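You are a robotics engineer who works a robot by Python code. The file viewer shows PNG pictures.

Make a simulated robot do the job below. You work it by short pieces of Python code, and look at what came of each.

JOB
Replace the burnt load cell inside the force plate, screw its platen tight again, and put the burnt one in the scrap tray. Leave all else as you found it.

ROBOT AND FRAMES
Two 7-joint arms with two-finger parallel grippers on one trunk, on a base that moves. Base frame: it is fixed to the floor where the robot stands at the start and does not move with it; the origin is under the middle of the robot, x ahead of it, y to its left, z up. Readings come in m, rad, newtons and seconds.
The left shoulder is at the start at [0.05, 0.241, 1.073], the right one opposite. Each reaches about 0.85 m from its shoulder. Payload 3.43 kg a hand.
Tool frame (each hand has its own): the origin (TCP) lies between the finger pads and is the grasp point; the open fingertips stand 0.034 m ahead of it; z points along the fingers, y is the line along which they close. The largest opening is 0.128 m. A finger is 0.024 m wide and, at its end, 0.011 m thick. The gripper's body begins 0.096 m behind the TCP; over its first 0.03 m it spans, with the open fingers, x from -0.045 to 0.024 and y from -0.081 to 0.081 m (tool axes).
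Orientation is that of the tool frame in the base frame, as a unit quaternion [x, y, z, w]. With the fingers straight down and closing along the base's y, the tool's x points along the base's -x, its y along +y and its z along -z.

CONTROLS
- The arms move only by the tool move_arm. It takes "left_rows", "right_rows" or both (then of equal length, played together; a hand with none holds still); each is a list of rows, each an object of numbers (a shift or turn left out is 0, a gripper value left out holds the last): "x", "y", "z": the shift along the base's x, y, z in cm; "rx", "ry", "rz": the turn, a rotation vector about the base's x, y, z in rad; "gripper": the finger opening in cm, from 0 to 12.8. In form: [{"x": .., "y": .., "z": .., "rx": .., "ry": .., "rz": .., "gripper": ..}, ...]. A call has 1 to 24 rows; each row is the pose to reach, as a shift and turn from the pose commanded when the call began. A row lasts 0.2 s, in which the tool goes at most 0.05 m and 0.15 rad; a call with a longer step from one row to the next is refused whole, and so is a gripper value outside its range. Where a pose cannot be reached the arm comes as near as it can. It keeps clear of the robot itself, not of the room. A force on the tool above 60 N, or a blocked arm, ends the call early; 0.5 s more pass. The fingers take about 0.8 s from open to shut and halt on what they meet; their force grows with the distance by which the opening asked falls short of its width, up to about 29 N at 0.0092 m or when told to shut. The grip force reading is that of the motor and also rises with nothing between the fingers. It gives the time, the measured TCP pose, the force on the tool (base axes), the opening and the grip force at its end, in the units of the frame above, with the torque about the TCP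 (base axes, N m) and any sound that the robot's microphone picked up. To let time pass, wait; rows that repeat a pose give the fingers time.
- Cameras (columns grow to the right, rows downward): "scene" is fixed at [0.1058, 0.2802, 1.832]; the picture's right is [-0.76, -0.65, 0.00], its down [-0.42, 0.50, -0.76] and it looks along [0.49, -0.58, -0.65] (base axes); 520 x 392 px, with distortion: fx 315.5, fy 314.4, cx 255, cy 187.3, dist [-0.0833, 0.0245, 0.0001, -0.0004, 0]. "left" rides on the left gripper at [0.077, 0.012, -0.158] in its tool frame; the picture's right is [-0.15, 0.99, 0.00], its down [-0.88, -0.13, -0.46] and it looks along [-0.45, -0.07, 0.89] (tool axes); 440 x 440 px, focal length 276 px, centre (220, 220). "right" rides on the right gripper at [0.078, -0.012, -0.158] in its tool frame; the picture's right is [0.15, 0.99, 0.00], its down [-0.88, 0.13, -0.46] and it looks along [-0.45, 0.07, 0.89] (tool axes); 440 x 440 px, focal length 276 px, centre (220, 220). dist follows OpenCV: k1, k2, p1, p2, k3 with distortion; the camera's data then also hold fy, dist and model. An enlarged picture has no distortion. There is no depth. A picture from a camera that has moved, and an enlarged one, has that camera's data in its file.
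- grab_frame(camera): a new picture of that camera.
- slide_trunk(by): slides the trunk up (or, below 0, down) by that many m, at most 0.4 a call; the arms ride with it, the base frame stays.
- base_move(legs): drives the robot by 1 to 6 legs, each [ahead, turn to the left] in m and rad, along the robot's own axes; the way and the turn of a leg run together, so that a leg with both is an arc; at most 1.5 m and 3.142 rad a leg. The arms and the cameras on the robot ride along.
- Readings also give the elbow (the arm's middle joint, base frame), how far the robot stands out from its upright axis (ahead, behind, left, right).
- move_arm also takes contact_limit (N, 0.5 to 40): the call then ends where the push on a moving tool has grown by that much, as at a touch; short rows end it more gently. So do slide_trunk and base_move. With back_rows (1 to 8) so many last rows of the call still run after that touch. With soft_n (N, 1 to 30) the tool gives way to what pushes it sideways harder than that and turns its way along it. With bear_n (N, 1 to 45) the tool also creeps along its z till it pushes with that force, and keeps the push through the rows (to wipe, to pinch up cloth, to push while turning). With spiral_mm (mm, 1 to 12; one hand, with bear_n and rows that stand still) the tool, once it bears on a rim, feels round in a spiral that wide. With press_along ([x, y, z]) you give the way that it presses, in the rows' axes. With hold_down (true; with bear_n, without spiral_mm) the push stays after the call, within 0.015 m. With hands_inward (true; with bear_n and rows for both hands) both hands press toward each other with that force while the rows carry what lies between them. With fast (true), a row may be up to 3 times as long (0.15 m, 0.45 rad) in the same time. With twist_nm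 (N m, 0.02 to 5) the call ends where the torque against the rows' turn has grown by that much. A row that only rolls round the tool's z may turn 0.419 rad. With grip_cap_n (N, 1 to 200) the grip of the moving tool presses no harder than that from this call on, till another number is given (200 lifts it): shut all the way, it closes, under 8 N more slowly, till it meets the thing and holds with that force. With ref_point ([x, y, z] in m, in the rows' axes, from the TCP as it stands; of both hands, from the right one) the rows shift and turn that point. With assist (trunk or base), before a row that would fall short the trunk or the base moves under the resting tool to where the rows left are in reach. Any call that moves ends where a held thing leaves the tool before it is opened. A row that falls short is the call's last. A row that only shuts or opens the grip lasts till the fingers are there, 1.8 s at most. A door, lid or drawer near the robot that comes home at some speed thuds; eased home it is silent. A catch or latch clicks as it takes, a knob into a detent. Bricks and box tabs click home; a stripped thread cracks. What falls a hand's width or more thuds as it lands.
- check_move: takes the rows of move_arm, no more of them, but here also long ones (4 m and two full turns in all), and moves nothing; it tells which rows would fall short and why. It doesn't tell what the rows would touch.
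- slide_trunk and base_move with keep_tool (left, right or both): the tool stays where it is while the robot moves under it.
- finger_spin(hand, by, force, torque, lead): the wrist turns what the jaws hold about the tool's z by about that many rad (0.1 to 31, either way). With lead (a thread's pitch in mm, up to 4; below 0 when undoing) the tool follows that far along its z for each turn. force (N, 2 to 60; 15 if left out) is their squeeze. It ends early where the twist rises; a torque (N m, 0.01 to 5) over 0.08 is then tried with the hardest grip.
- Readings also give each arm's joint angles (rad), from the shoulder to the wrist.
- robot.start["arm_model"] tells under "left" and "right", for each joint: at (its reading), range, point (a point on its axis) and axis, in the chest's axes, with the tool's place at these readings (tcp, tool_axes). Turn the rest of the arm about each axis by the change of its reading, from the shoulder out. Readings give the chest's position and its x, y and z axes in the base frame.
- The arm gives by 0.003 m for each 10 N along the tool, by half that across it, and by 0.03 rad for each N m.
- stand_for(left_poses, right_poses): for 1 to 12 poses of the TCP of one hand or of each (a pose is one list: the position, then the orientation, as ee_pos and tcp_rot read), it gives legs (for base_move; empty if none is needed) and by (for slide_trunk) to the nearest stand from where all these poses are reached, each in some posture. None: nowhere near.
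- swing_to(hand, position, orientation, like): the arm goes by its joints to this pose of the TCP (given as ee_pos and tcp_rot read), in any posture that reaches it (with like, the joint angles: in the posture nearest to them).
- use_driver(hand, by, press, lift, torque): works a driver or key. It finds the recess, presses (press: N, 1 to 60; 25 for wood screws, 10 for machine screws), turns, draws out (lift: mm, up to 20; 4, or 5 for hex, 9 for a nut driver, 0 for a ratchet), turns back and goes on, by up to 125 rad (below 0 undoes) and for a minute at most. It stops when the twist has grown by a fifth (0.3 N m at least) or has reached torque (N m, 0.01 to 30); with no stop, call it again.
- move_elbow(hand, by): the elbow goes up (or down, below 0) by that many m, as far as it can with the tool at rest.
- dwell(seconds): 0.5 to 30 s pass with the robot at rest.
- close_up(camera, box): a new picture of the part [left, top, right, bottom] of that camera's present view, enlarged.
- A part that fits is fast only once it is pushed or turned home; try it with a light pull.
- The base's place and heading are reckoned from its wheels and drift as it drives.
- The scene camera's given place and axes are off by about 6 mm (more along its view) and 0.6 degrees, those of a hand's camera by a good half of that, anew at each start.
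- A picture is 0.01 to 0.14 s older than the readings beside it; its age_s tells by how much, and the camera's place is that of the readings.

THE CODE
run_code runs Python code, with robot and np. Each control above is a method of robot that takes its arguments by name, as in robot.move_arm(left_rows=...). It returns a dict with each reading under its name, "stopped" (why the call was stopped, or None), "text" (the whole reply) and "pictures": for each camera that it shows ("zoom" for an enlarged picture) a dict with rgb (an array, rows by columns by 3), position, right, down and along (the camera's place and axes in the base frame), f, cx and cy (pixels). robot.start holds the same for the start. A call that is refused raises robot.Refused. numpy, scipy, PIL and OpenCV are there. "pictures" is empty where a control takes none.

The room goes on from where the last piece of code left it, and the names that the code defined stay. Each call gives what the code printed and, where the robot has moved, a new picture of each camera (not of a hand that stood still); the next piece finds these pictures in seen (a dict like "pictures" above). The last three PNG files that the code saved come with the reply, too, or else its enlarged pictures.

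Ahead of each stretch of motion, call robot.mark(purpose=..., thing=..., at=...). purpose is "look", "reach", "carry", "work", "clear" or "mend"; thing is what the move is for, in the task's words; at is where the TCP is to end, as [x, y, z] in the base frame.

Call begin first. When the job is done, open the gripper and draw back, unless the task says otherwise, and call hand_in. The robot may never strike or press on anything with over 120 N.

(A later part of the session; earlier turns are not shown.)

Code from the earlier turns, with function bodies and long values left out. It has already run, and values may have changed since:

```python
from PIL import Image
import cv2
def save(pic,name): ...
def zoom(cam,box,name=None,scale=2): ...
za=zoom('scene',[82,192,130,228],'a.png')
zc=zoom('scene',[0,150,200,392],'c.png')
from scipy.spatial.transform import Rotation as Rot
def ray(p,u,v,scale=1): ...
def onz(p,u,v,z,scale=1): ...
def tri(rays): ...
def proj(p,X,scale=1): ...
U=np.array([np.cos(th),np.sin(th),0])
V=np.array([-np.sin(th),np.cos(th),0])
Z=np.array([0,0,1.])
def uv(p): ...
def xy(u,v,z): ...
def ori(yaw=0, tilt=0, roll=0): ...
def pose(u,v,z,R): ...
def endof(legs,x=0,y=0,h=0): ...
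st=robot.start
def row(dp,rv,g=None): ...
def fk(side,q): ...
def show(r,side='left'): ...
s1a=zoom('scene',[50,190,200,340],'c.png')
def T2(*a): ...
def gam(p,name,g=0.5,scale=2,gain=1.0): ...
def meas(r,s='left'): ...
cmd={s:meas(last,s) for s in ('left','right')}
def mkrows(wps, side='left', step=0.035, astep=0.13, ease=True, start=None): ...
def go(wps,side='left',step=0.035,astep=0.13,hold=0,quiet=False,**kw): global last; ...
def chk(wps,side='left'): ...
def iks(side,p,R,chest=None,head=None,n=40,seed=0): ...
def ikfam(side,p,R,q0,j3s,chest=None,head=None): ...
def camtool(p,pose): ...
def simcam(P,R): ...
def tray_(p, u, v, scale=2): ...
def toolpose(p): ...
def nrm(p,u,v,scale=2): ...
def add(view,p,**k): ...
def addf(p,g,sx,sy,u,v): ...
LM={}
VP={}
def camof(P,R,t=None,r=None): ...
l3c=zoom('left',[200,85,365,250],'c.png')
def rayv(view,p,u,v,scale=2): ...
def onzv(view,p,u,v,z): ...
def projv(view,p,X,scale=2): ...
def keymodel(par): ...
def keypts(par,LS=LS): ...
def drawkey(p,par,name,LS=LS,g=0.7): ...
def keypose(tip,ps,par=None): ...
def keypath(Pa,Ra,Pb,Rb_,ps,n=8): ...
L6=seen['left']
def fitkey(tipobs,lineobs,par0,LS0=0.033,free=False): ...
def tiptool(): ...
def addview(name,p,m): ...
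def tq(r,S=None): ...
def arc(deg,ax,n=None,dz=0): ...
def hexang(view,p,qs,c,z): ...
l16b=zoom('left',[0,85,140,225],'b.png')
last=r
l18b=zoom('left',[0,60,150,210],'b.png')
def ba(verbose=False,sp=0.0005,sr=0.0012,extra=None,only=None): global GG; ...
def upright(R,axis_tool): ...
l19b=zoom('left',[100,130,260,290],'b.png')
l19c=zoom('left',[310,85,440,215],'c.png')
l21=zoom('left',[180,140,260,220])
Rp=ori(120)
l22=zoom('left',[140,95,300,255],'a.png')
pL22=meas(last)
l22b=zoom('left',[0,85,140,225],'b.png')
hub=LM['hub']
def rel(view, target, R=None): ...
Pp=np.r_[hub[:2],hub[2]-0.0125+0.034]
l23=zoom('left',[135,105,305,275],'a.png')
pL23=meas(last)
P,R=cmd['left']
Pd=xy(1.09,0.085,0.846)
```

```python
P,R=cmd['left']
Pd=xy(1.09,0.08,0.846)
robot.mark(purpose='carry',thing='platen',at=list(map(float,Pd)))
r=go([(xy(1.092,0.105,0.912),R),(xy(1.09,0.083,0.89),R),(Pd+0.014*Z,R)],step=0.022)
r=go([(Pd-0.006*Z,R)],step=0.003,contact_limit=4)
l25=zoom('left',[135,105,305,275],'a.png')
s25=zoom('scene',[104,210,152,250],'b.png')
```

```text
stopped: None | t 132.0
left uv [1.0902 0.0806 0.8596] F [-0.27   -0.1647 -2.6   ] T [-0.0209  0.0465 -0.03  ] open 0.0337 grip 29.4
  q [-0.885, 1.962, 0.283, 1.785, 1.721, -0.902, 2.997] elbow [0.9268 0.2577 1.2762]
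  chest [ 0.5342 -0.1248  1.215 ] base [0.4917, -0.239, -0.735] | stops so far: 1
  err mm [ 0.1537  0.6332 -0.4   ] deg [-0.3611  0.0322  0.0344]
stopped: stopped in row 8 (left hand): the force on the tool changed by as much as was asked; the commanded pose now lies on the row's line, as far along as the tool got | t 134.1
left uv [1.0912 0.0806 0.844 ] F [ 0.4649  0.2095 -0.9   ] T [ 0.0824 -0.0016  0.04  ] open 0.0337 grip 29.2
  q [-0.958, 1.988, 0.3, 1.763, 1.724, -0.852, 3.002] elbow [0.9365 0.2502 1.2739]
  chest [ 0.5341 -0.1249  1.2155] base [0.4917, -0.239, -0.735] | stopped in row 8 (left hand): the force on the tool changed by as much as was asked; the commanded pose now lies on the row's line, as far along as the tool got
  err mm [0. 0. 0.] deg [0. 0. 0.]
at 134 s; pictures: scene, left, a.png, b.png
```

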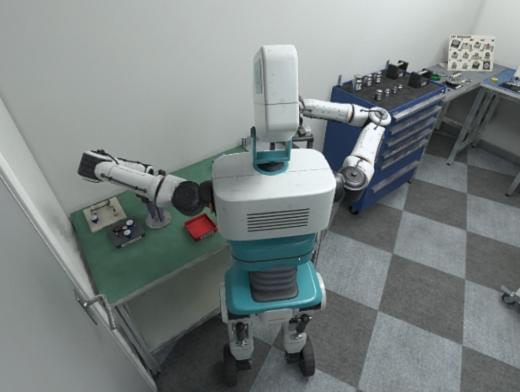

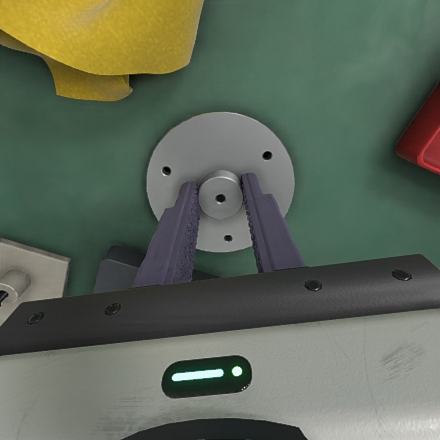

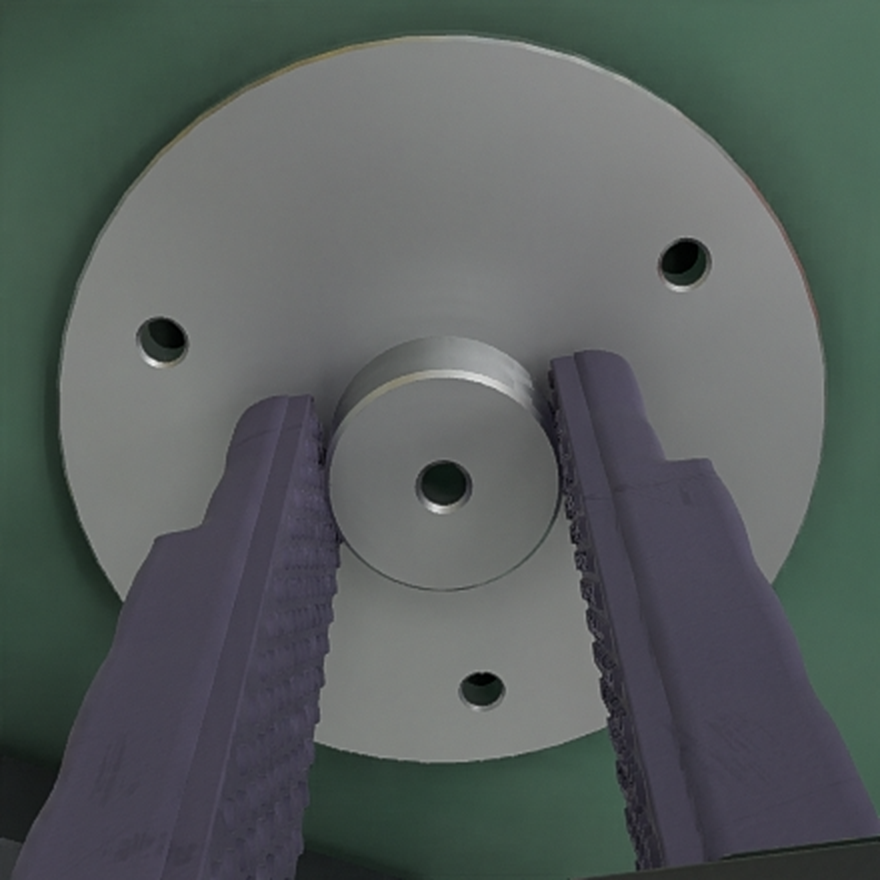

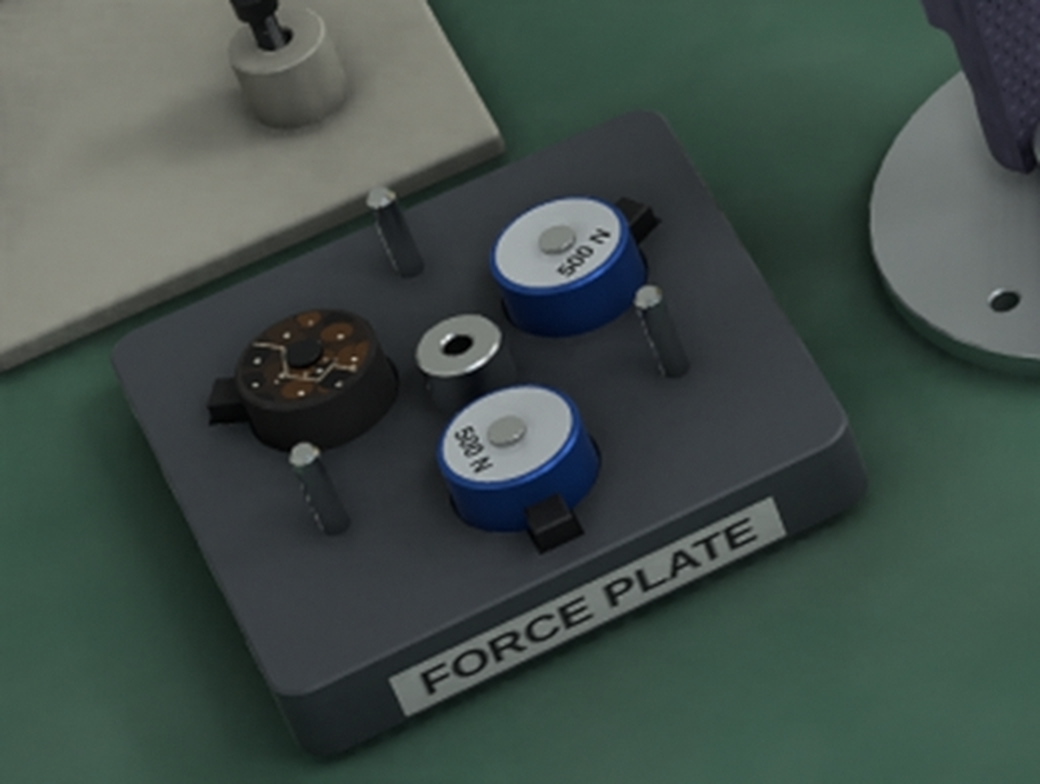

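```python
PLATDOWN=meas(last)
P,R=cmd['left']
robot.mark(purpose='clear',thing='platen',at=list(map(float,P+0.03*Z)))
r=go([(P,R,4.2)],hold=1,quiet=True)
l26=zoom('left',[135,105,305,275],'b.png')
hub=LM['hub'];dirB=Rot.from_rotvec([0,0,np.radians(60)]).apply(U)
Cb=np.r_[hub[:2],0]+0.035*dirB+0.829*Z;Rb_=ori(60)
robot.mark(purpose='reach',thing='burnt load cell',at=list(map(float,Cb+0.034*Z)))
r=go([(P+0.022*Z,R),(P+0.06*Z+0.03*V,ori(108),4.1),(Cb+0.08*Z-0.025*V,ori(66),4.1),(Cb+0.064*Z,Rb_,4.1)],step=0.022)
l27=zoom('left',[150,105,290,245],'a.png');pL27=meas(last)
```

```text
stopped: None | t 138.0
left uv [1.1142 0.2575 0.8937] F [ 1.1158 -1.2826 -0.5   ] T [ 0.0248  0.0262 -0.04  ] open 0.0416 grip 0.0
  q [-0.475, 1.276, 0.504, 1.515, 1.312, -1.564, 1.368] elbow [0.8247 0.3312 1.1356]
  chest [ 0.5349 -0.1247  1.2167] base [0.4917, -0.239, -0.735] | stops so far: 1
  err mm [-1.3795  0.6932  0.7   ] deg [-0.1602  0.024   0.3388]
at 138 s; pictures: scene, left, b.png, a.png
```

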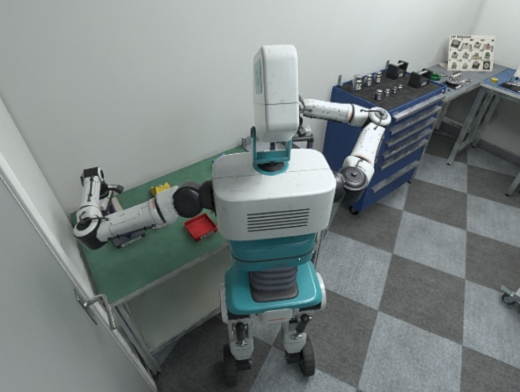

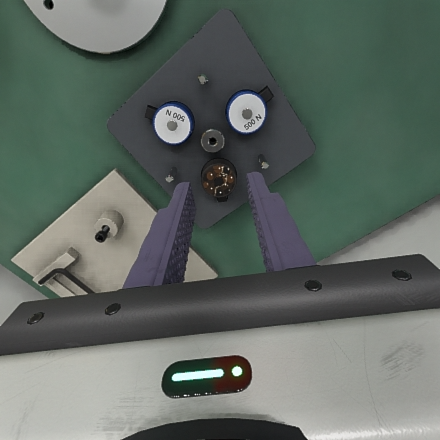

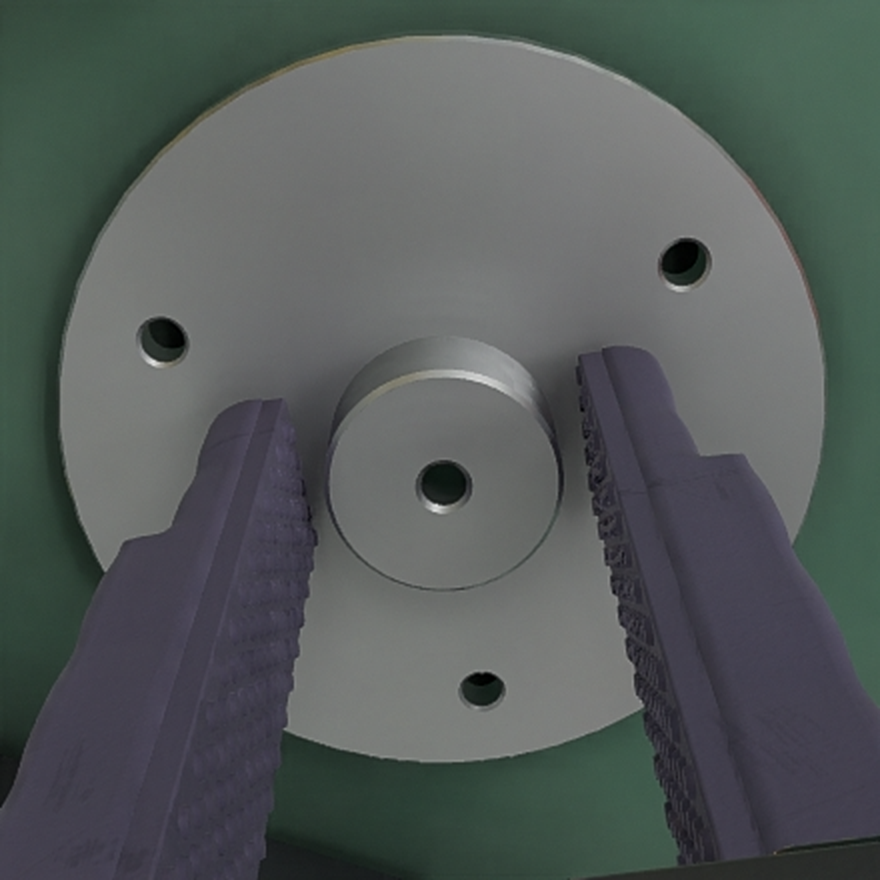

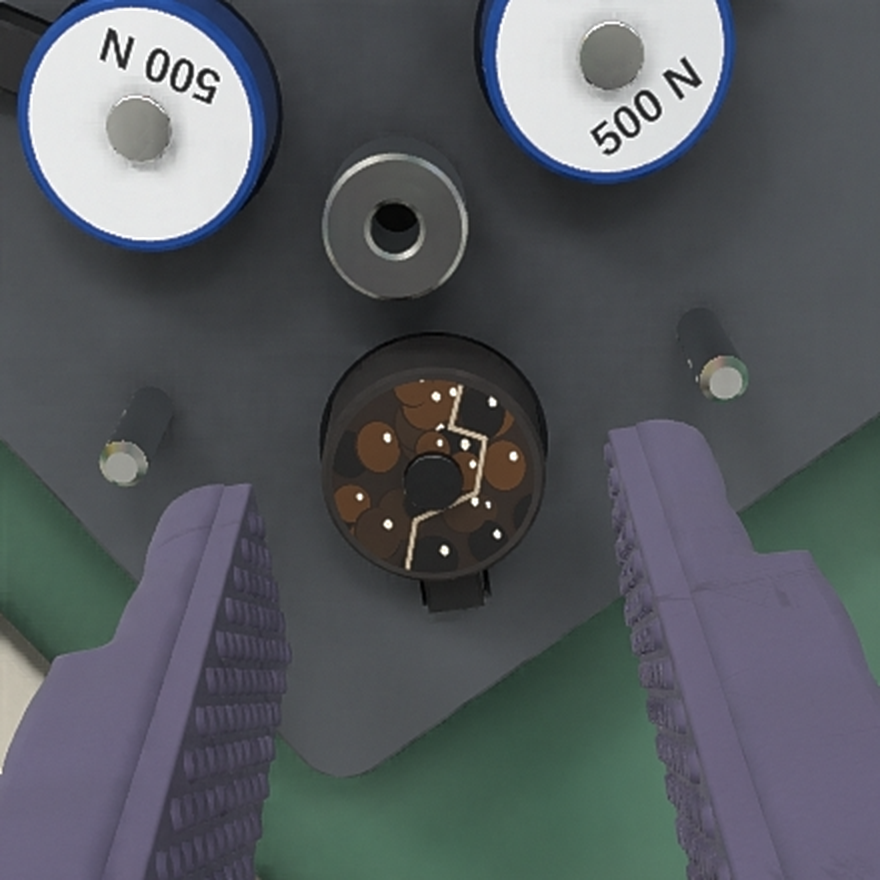

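```python
l27b=zoom('left',[140,60,280,200],'b.png')
l27c=zoom('left',[190,150,250,210]);gam(l27c,'c.png',0.6,gain=2)
l27d=zoom('left',[30,190,150,310],'a.png')
addview('27',l27,pL27);add('27',l27,pinB=(121,468),pinL=(726,383))
s=ba(only=['hub'])
for n,q in (('pinB',(150,410)),('pinL',(701,331))): print('floor',uv(tri([rayv('27',l27,*q),(LM[n],Z)])[0]))
print('post top',uv(tri([rayv('27',l27,395,229),(LM['screw'],Z)])[0]))
for q in [(433,484),(138,131),(611,56)]:
    c=onzv('27',l27,*q,0.8425);print(uv(c),np.linalg.norm((c-LM['screw'])[:2]))
print('dia',np.linalg.norm(onzv('27',l27,321,474,0.84)-onzv('27',l27,545,474,0.84)))
```

```text
cost 158.4 n 183 HE [ 0.87 -0.04 -7.66] [-0.01 -0.41  0.27] G [-0.     -0.0001 -0.0002] last view [ 0.08  0.07 -0.19]
  hub [1.0981 0.2265 0.864 ] [0.2 0.3 0.4]
floor [1.1424 0.2262 0.8251]
floor [1.0763 0.2644 0.8253]
post top [1.0984 0.2263 0.8381]
[1.1144 0.2542 0.8425] 0.03226220978551352
[1.1145 0.1978 0.8425] 0.03265660466604601
[1.0653 0.226  0.8425] 0.033066904209856605
dia 0.02958197045020922
at 138 s; pictures: b.png, c.png, a.png
```

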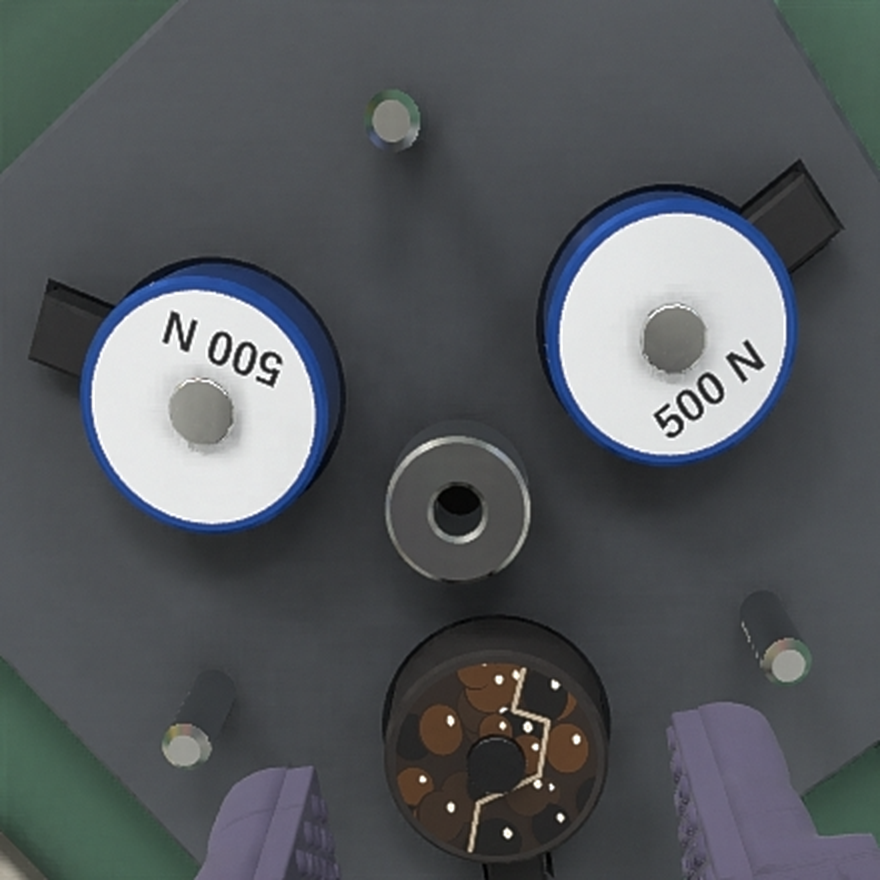

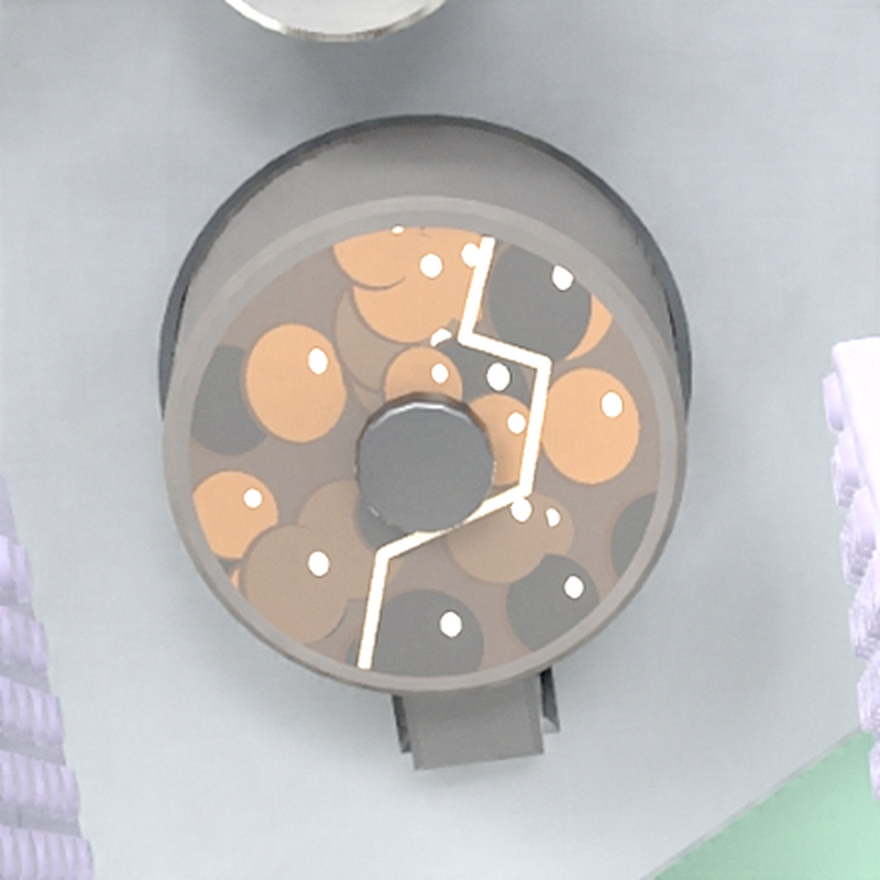

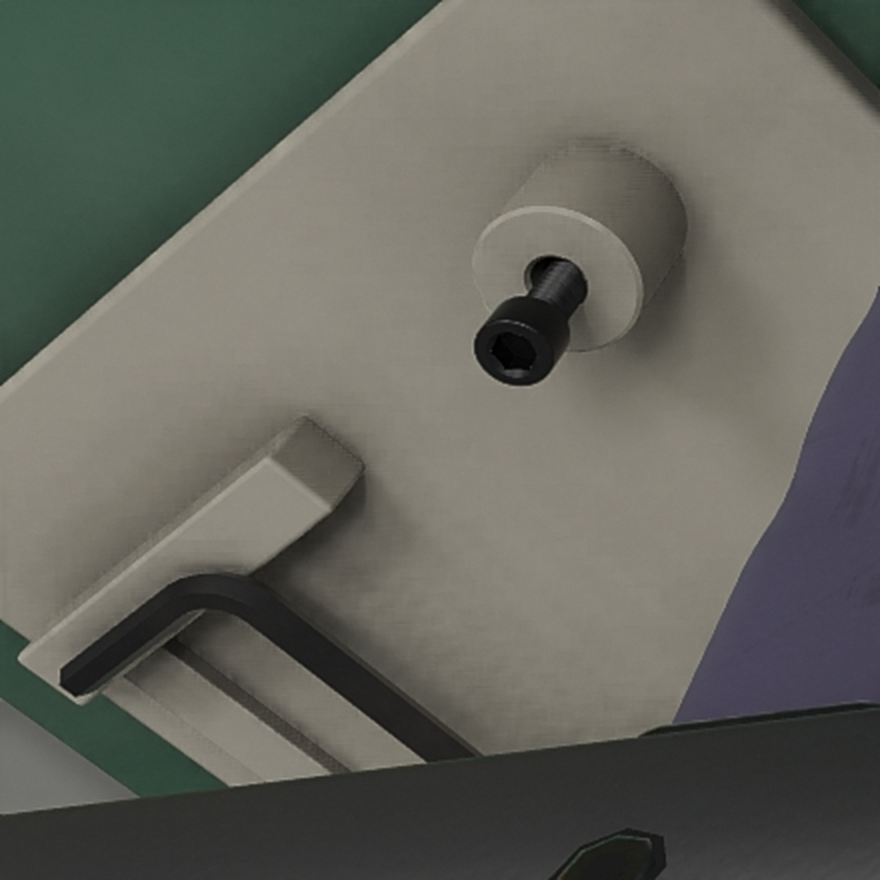

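```python
add('27',l27b,pinR=(392,121));add('27',l27d,shead=(515,352),bRt=(270,457),bRt2=(331,512))
s=ba(only=['shead'])
def circfit(P):
    P=np.array(P)[:,:2];A=np.c_[2*P,np.ones(len(P))];x=np.linalg.lstsq(A,(P**2).sum(1),rcond=None)[0];return x[:2],np.sqrt(x[2]+x[:2]@x[:2])
print('pocket',circfit([uv(onzv('27',l27c,*q,0.825)) for q in [(159,370),(220,210),(425,114),(600,180),(691,380)]]), uv(onzv('27',l27c,400,754,0.825)),uv(onzv('27',l27c,559,731,0.825)))
Cb=onzv('27',l27c,426,467,0.8425);Cb[2]=0.828
r=go([(rel('27',Cb+0.05*Z),Rb_,3.8),(rel('27',Cb+0.034*Z),Rb_,3.8)],step=0.007,contact_limit=4)
if not r['stopped']:
    r=go([(cmd['left'][0],Rb_,0.0)],hold=2)
    l28=zoom('left',[150,105,290,245],'a.png');pL28=meas(last)
    Pt=xy(0.922,-0.05,0.846)
    robot.mark(purpose='carry',thing='burnt load cell',at=list(map(float,Pt)))
    r=go([(cmd['left'][0]+0.042*Z,Rb_)],step=0.005,contact_limit=10)
    l29=zoom('left',[150,105,290,245],'b.png');pL29=meas(last)
    chk([(xy(1.02,0.12,0.93),ori(35)),(Pt+0.06*Z,ori(0)),(Pt,ori(0))])
```

```text
cost 176.3 n 190 HE [ 0.9   0.04 -7.62] [ 0.01 -0.42  0.29] G [-0.     -0.     -0.0001] last view [ 0.09 -0.03  0.15]
  shead [1.2322 0.2288 0.8438] [0.5 0.3 0.8]
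pocket (array([1.1149, 0.2547]), np.float64(0.01596127139392702)) [1.1314 0.2729 0.825 ] [1.1226 0.2778 0.825 ]
stopped: None | t 139.8
left uv [1.114  0.254  0.8624] F [0.0381 0.727  0.7   ] T [0.0075 0.012  0.02  ] open 0.0375 grip 0.1
  q [-0.44, 1.265, 0.384, 1.497, 1.295, -1.475, 1.381] elbow [0.8252 0.3313 1.1311]
  chest [ 0.535  -0.1248  1.2167] base [0.4917, -0.239, -0.735] | stops so far: 1
  err mm [-1.1585 -0.3467  0.852 ] deg [ 0.2724 -0.3685  0.3388]
stopped: None | t 141.0
left uv [1.1142 0.2542 0.8624] F [0.0302 0.3148 0.5   ] T [-0.0075 -0.012   0.01  ] open 0.029 grip 28.4
  q [-0.433, 1.269, 0.379, 1.487, 1.306, -1.475, 1.372] elbow [0.8246 0.3265 1.133 ]
  chest [ 0.535  -0.1248  1.2167] base [0.4917, -0.239, -0.735] | stops so far: 1
  err mm [-1.0084 -0.107   0.852 ] deg [-0.1843 -0.1363  0.2338]
stopped: None | t 143.6
left uv [1.1129 0.253  0.9032] F [ 0.6296 -0.0605 -0.5   ] T [-0.0457  0.0203 -0.01  ] open 0.029 grip 29.5
  q [-0.496, 1.288, 0.536, 1.534, 1.323, -1.581, 1.386] elbow [0.8239 0.3332 1.1398]
  chest [ 0.5348 -0.1247  1.217 ] base [0.4917, -0.239, -0.735] | stops so far: 1
  err mm [-2.2686 -1.3202 -0.348 ] deg [-0.1843 -0.1363  0.2338]
every row is in reach
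at 144 s; pictures: scene, left, a.png, b.png
```

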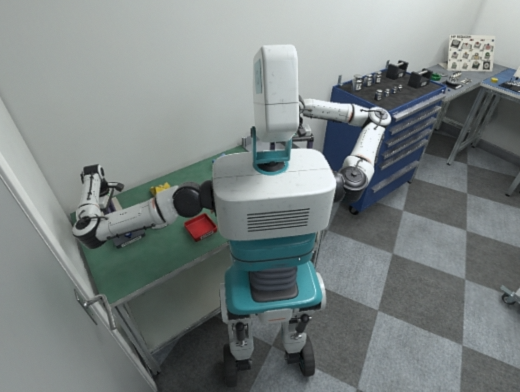

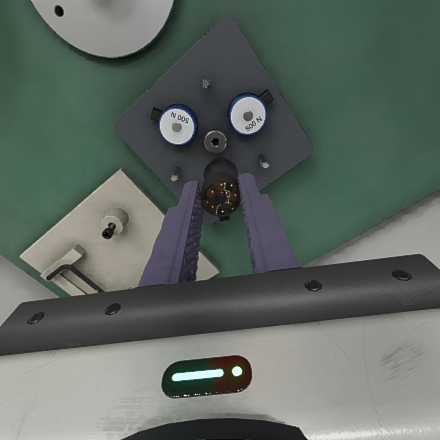

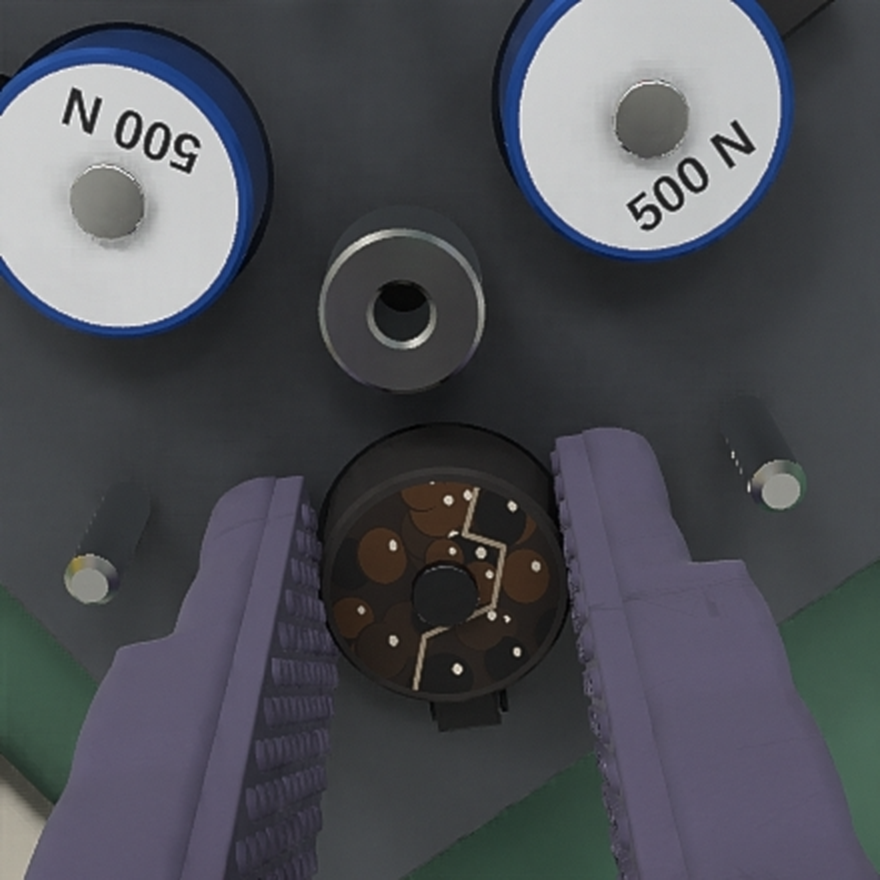

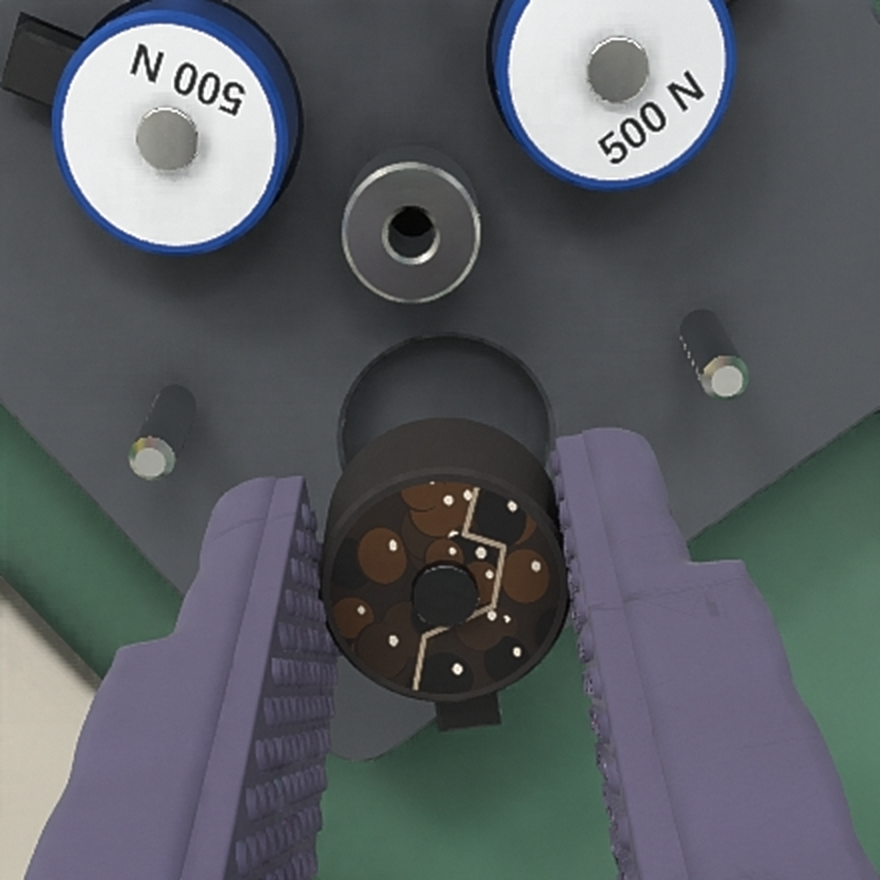

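```python
add('27',l27,post=(395,229),cR=(138,131),cF=(611,56))
addview('28',l28,pL28);add('28',l28,pinB=(89,586),pinL=(781,491),post=(402,314),cR=(106,203),cF=(652,119))
addview('29',l29,pL29);add('29',l29,pinB=(149,463),pinL=(727,381),post=(411,234),cR=(166,140),cF=(618,70))
robot.mark(purpose='carry',thing='burnt load cell',at=list(map(float,Pt)))
r=go([(xy(1.03,0.11,0.925),ori(33)),(xy(0.94,-0.03,0.915),ori(3)),(Pt+0.05*Z,ori(0))],step=0.025)
pL30=meas(last)
s30=zoom('scene',[104,210,152,250],'b.png')
```

```text
stopped: None | t 147.2
left uv [ 0.9207 -0.0511  0.8945] F [-0.1647  0.27   -0.6   ] T [ 0.0045 -0.0195  0.03  ] open 0.029 grip 29.3
  q [-0.958, 2.241, 0.496, 2.379, 1.415, -0.918, 1.847] elbow [0.9612 0.1831 1.3149]
  chest [ 0.5338 -0.1245  1.2163] base [0.4917, -0.239, -0.735] | stops so far: 1
  err mm [-1.3383 -1.0965 -1.5   ] deg [-0.0751 -0.3545  0.3191]
at 147 s; pictures: scene, left, b.png
```

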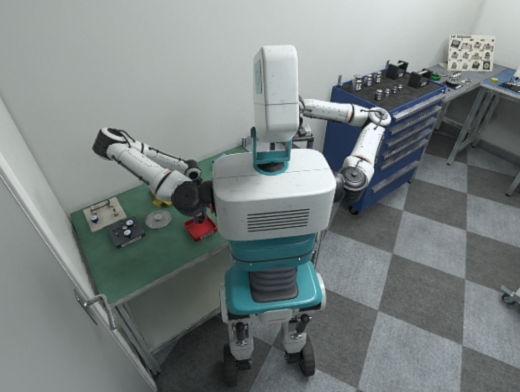

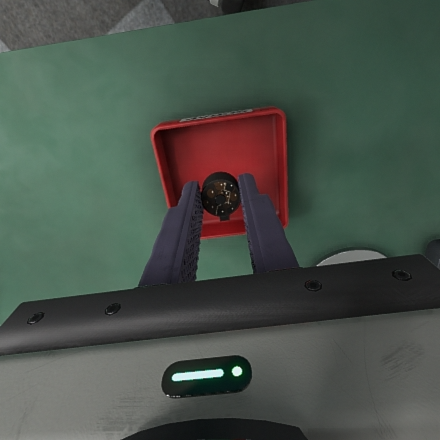

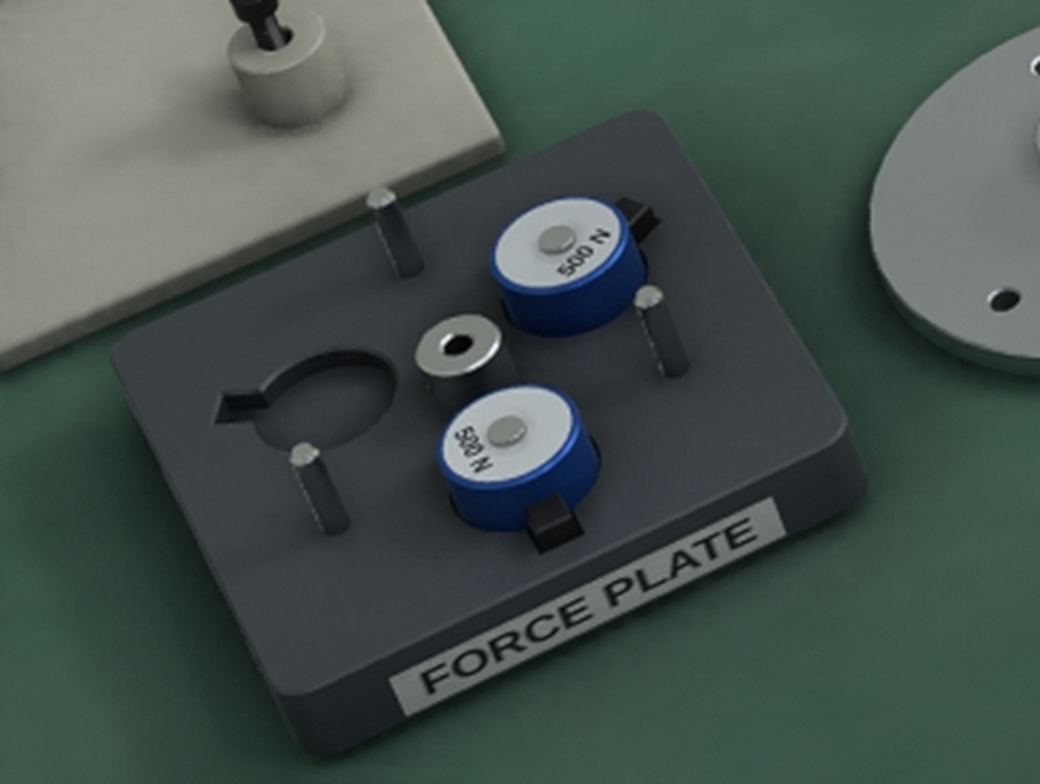

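```python
r=go([(Pt+0.012*Z,ori(0))],step=0.014,contact_limit=4,quiet=True)
if not r['stopped']: r=go([(Pt-0.006*Z,ori(0))],step=0.003,contact_limit=3)
else: show(r)
P,R=cmd['left']
if P[2]<0.852:
    robot.mark(purpose='clear',thing='burnt load cell',at=list(map(float,P+0.05*Z)))
    r=go([(P,R,4.2)],hold=1)
# new cell: tab direction
s=ba(only=['cell2','cR','cF','post'])
c2=LM['cell2']
for v,p,qs in [('16',l16b,[(376,737),(366,772)]),('22',l22b,[(385,767),(375,803)]),('3',l3c,[(601,743),(597,787)]),('18',l18b,[(445,737),(438,768)])]:
    t=np.array([uv(onzv(v,p,*q,0.8168)) for q in qs]);m=t.mean(0)-uv(c2);print(v,np.degrees(np.arctan2(m[1],m[0])),np.hypot(*m[:2]),t[1]-t[0])
print(tri([rayv('16',l16b,366,772),rayv('22',l22b,375,803),rayv('3',l3c,597,787)]))
```

```text
stopped: stopped in row 6 (left hand): the force on the tool changed by as much as was asked; the commanded pose now lies on the row's line, as far along as the tool got | t 151.0
left uv [ 0.9214 -0.0505  0.847 ] F [-0.5321  0.0829  1.    ] T [-0.0022  0.0097 -0.02  ] open 0.029 grip 29.0
  q [-1.112, 2.334, 0.449, 2.304, 1.253, -0.792, 1.957] elbow [0.9806 0.151  1.2968]
  chest [ 0.5339 -0.1244  1.2169] base [0.4917, -0.239, -0.735] | stopped in row 6 (left hand): the force on the tool changed by as much as was asked; the commanded pose now lies on the row's line, as far along as the tool got
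  err mm [0. 0. 0.] deg [0. 0. 0.]
stopped: None | t 151.9
left uv [ 0.9213 -0.0504  0.847 ] F [ 0.2397 -0.1501 -0.5   ] T [ 0.0045 -0.0195 -0.03  ] open 0.0418 grip 0.1
  q [-1.112, 2.334, 0.449, 2.304, 1.251, -0.792, 1.957] elbow [0.9806 0.151  1.2968]
  chest [ 0.534  -0.1244  1.2169] base [0.4917, -0.239, -0.735] | stops so far: 1
  err mm [-0.1199  0.075   0.    ] deg [0. 0. 0.]
cost 181.5 n 207 HE [ 0.9   0.03 -7.6 ] [ 0.   -0.42  0.29] G [-0.0001 -0.     -0.0002] last view [ 0.53  0.01 -0.01]
  cF [1.0653 0.2261 0.8414] [0.3 0.7 4.4]
  cR [1.1152 0.1977 0.8391] [0.9 0.3 3.7]
  cell2 [1.2558 0.3201 0.8292] [0.4 0.4 0.6]
  post [1.098  0.226  0.8402] [0.7 0.5 3.6]
16 171.27865891182827 0.022234973450256042 [0.0006 0.0069 0.    ]
22 171.7984417231097 0.022198979473979436 [0.0007 0.0071 0.    ]
3 173.9898676816927 0.022383302621787098 [0.0006 0.0081 0.    ]
18 172.9379547743881 0.02248551075255884 [0.0001 0.0069 0.    ]
(array([1.2749, 0.0408, 0.8187]), [0.0001388106966245085, 2.186239609449559e-05, 0.0001552529434734834])
at 152 s; pictures: scene, left
```

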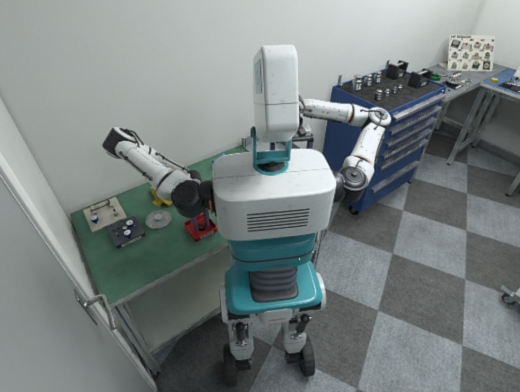

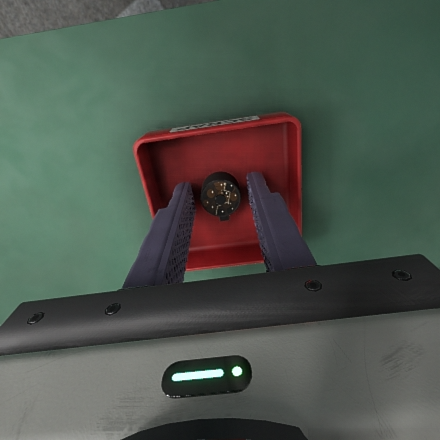

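```python
PF=dict(f=276.2,cx=220,cy=220)
for q in [(252,76),(440,43)]:
    o,d=rayv('6',PF,2*q[0]+.5,2*q[1]+.5);o=uv(o);d=uv(d);print('corner v6',[ (o+d*(u-o[0])/d[0]).round(3) for u in (1.39,1.41,1.43)])
print('bench corner v6',uv(onzv('6',PF,2*248,2*77,0.801)),'v2',uv(onzv('2',PF,2*228,2*272,0.801)),'scene',uv(onz(s1a,247,121,0.801,2)))
print('scene holder',uv(onz(za,726,427,0.8275,2)),uv(LM['holder']))
# housing in start scene picture
im=cv2.resize(zc['rgb'],None,fx=2,fy=2,interpolation=cv2.INTER_CUBIC)
P,R=meas(st)
for zz,hw in ((-0.096,0.081),(-0.126,0.081),(-0.126,0.1),(-0.16,0.1)):
    pts=np.array([proj(zc,P+R.apply([x,y,zz]),2) for x,y in [(-0.045,-hw),(0.024,-hw),(0.024,hw),(-0.045,hw)]])
    cv2.polylines(im,[pts.astype(np.int32)],True,(255,0,0) if hw<0.09 else (255,255,0),1)
for sy in (-1,1): cv2.circle(im,tuple(proj(zc,P+R.apply([0,sy*0.069,0.034]),2).astype(int)),3,(0,255,255),-1)
Image.fromarray(im[250:700,220:680]).resize((920,900)).save('a.png')
Image.fromarray(L6['rgb'][0:200,150:440]).resize((1160,800),Image.BICUBIC).save('b.png')
```

```text
corner v6 [array([1.39 , 0.418, 0.804]), array([1.41 , 0.429, 0.794]), array([1.43 , 0.44 , 0.784])]
corner v6 [array([1.39 , 0.421, 1.07 ]), array([1.41 , 0.432, 1.072]), array([1.43 , 0.443, 1.074])]
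bench corner v6 [1.3796 0.4126 0.801 ] v2 [1.3782 0.4091 0.801 ] scene [1.3653 0.3924 0.801 ]
scene holder [1.2164 0.2139 0.8275] [1.2322 0.2277 0.8275]
at 152 s; pictures: a.png, b.png
```

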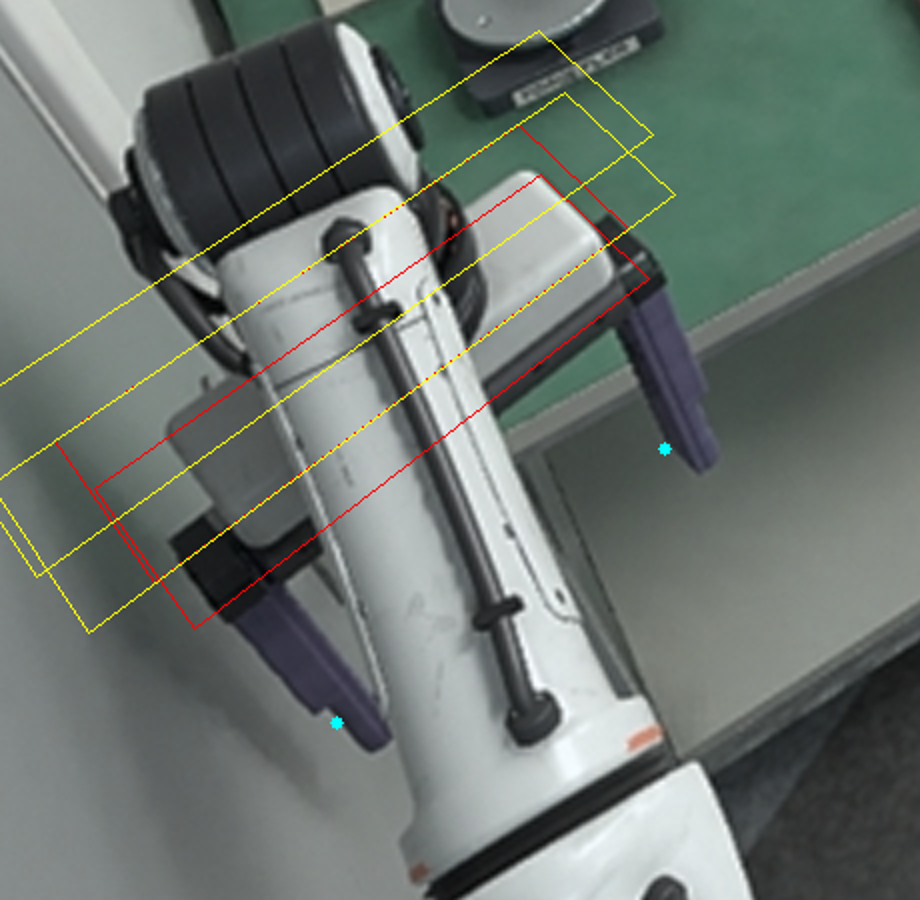

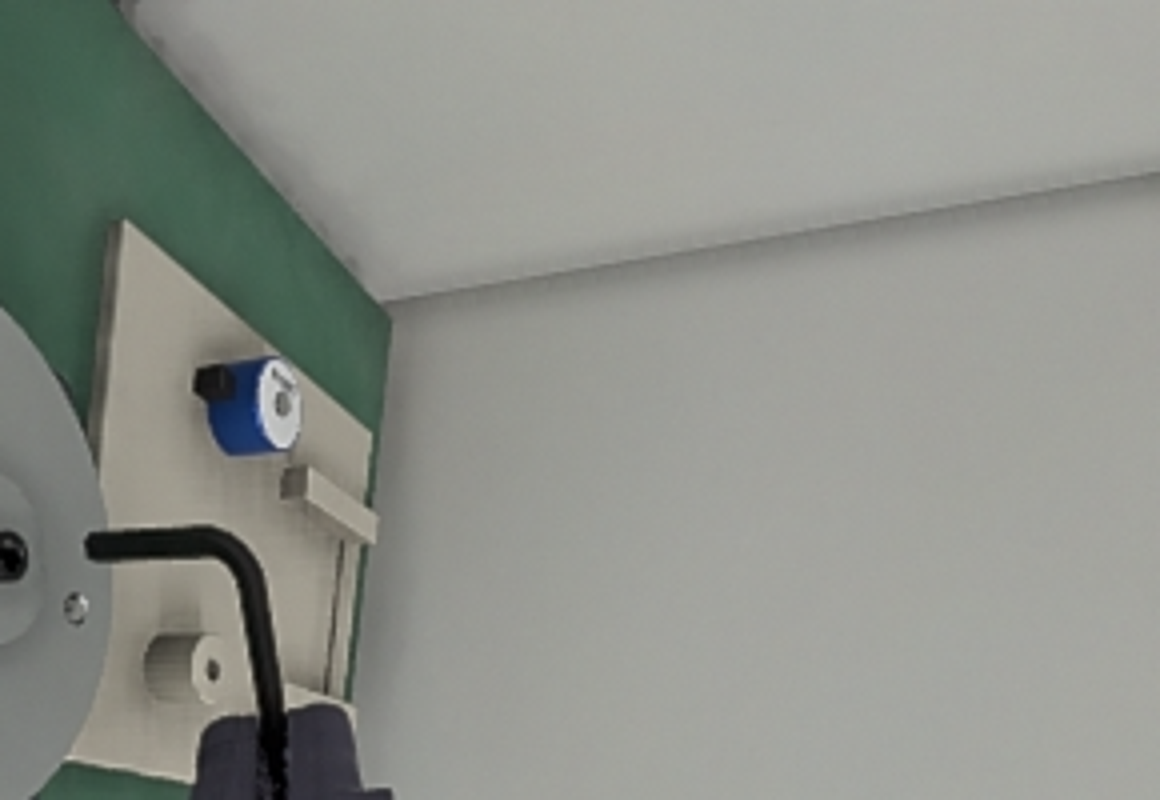

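```python
def Yz(d): return Rot.from_rotvec([0,0,np.radians(d)])
Rc=Yz(-6)*ori(0,13);zc2=Rc.apply([0,0,1])
Pc=np.r_[c2[:2],0.822]-0.029*zc2
P,R=cmd['left']
wps=[(P+0.04*Z,R),(P+0.07*Z+0.03*U+0.03*V,R),(xy(1.09,0.14,0.95),Yz(-3)*ori(0,6),4.6),(Pc-0.065*zc2-0.015*V,Rc,4.6),(Pc-0.028*zc2,Rc,4.6)]
chk(wps+[(Pc,Rc)])
robot.mark(purpose='reach',thing='new load cell',at=list(map(float,Pc)))
r=go(wps,step=0.028)
l31=zoom('left',[160,120,280,240],'a.png');pL31=meas(last)
l31b=zoom('left',[90,130,230,270],'b.png')
```

```text
every row is in reach
stopped: None | t 156.7
left uv [1.2432 0.3206 0.8773] F [ 0.2554  0.6744 -0.4   ] T [0.0173 0.0142 0.03  ] open 0.0459 grip 0.1
  q [0.478, 1.239, -0.305, 0.84, 1.267, -1.3, -0.19] elbow [0.8932 0.2827 1.1306]
  chest [ 0.5341 -0.1244  1.2169] base [0.4917, -0.239, -0.735] | stops so far: 1
  err mm [ 0.1229 -0.8026 -0.2391] deg [-0.0747  0.4254  0.0675]
at 157 s; pictures: scene, left, a.png, b.png
```

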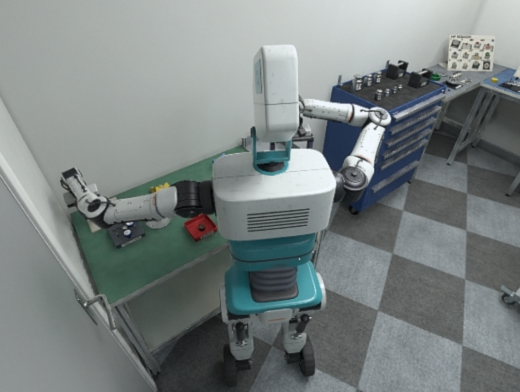

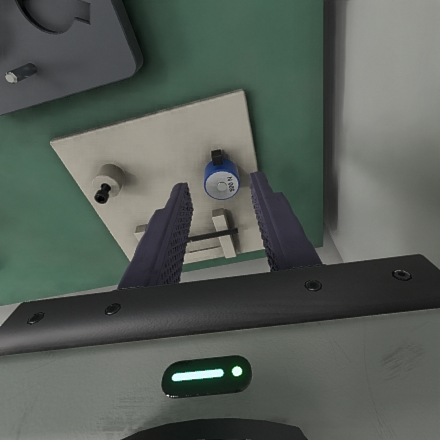

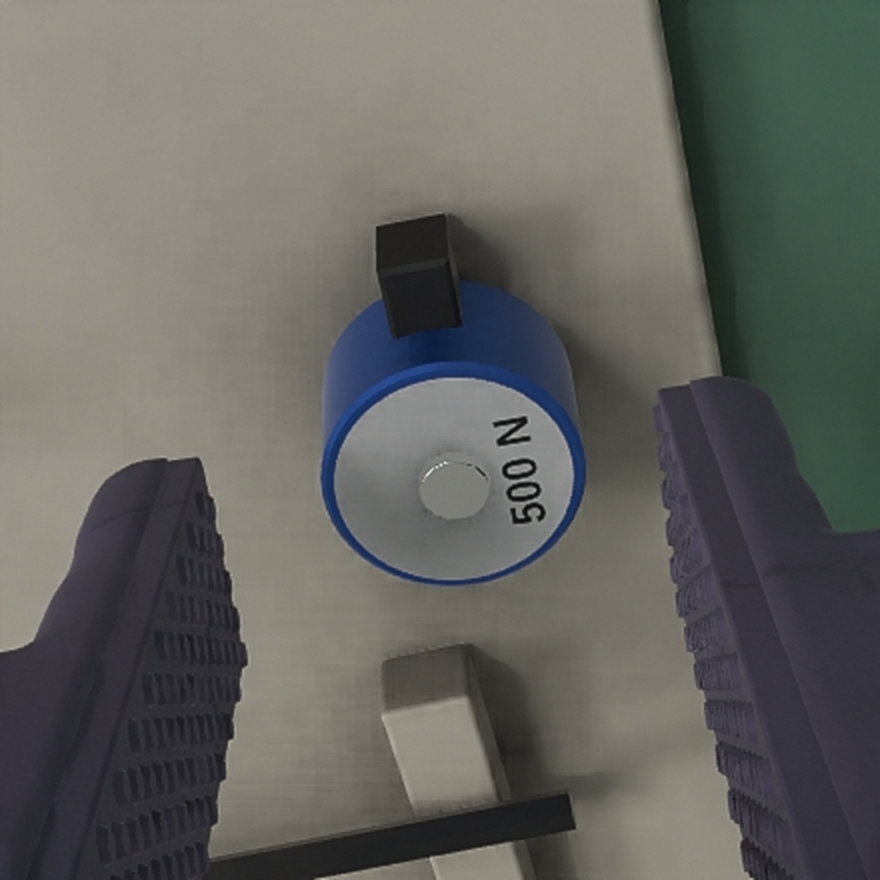

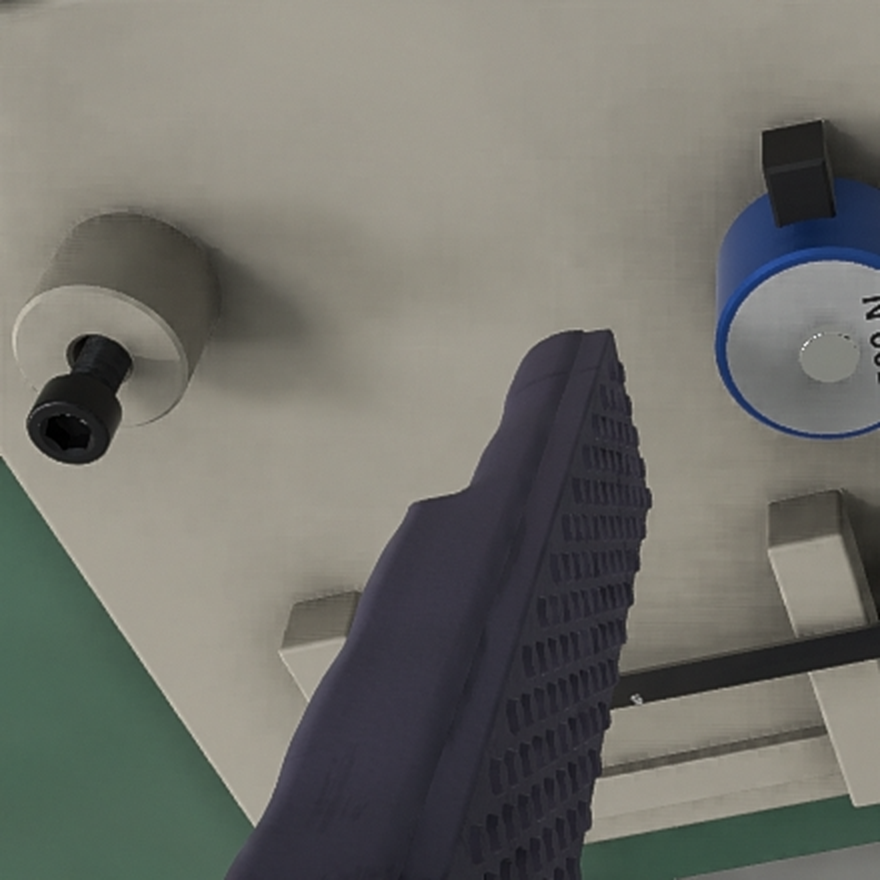

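```python
l31c=zoom('left',[0,0,110,110]);gam(l31c,'c.png',0.7,gain=1.5)
addview('31',l31,pL31);add('31',l31,cell2=(454,491),bLt=(385,713),bLb=(382,661));add('31',l31b,shead=(67,432),bRt=(280,654),k5b=(637,699));add('19',l19b,k5b=(256,579))
s=ba(only=['cell2','shead','k5b']);c2=LM['cell2']
Pc=np.r_[c2[:2],0.822]-0.029*zc2;print(uv(Pc-VP['31'][0]))
r=go([(rel('31',Pc),Rc)],step=0.007,contact_limit=4)
if not r['stopped']:
    r=go([(cmd['left'][0],Rc,0.0)],hold=2)
l32=zoom('left',[160,120,280,240],'a.png');pL32=meas(last)
```

```text
cost 194.2 n 218 HE [ 0.89  0.06 -7.6 ] [ 0.01 -0.42  0.29] G [-0.     -0.0001 -0.    ] last view [-0.09  0.02 -0.01]
  cell2 [1.2559 0.3201 0.8292] [0.3 0.3 0.5]
  k5b [1.313  0.2749 0.8246] [0.4 0.3 0.5]
  shead [1.2319 0.2287 0.8442] [0.3 0.2 0.5]
[ 0.0062  0.0002 -0.0271]
stopped: None | t 158.3
left uv [1.2494 0.3215 0.8512] F [0.5097 0.0146 0.8   ] T [ 0.0022 -0.0097  0.05  ] open 0.0459 grip 0.1
  q [0.545, 1.169, -0.333, 0.728, 1.218, -1.262, -0.248] elbow [0.9035 0.2686 1.1171]
  chest [ 0.534  -0.1244  1.2169] base [0.4917, -0.239, -0.735] | stops so far: 1
  err mm [ 0.1284 -0.1194  0.7474] deg [0.0329 0.3179 0.1947]
stopped: None | t 159.7
left uv [1.2494 0.3215 0.8513] F [ 0.3518 -0.6374  0.4   ] T [0. 0. 0.] open 0.0286 grip 28.5
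  q [0.543, 1.171, -0.332, 0.73, 1.216, -1.26, -0.246] elbow [0.9035 0.2686 1.1171]
  chest [ 0.534  -0.1244  1.2169] base [0.4917, -0.239, -0.735] | stops so far: 1
  err mm [ 0.1508 -0.2168  0.8474] deg [0.0329 0.3179 0.1947]
at 160 s; pictures: scene, left, c.png, a.png
```

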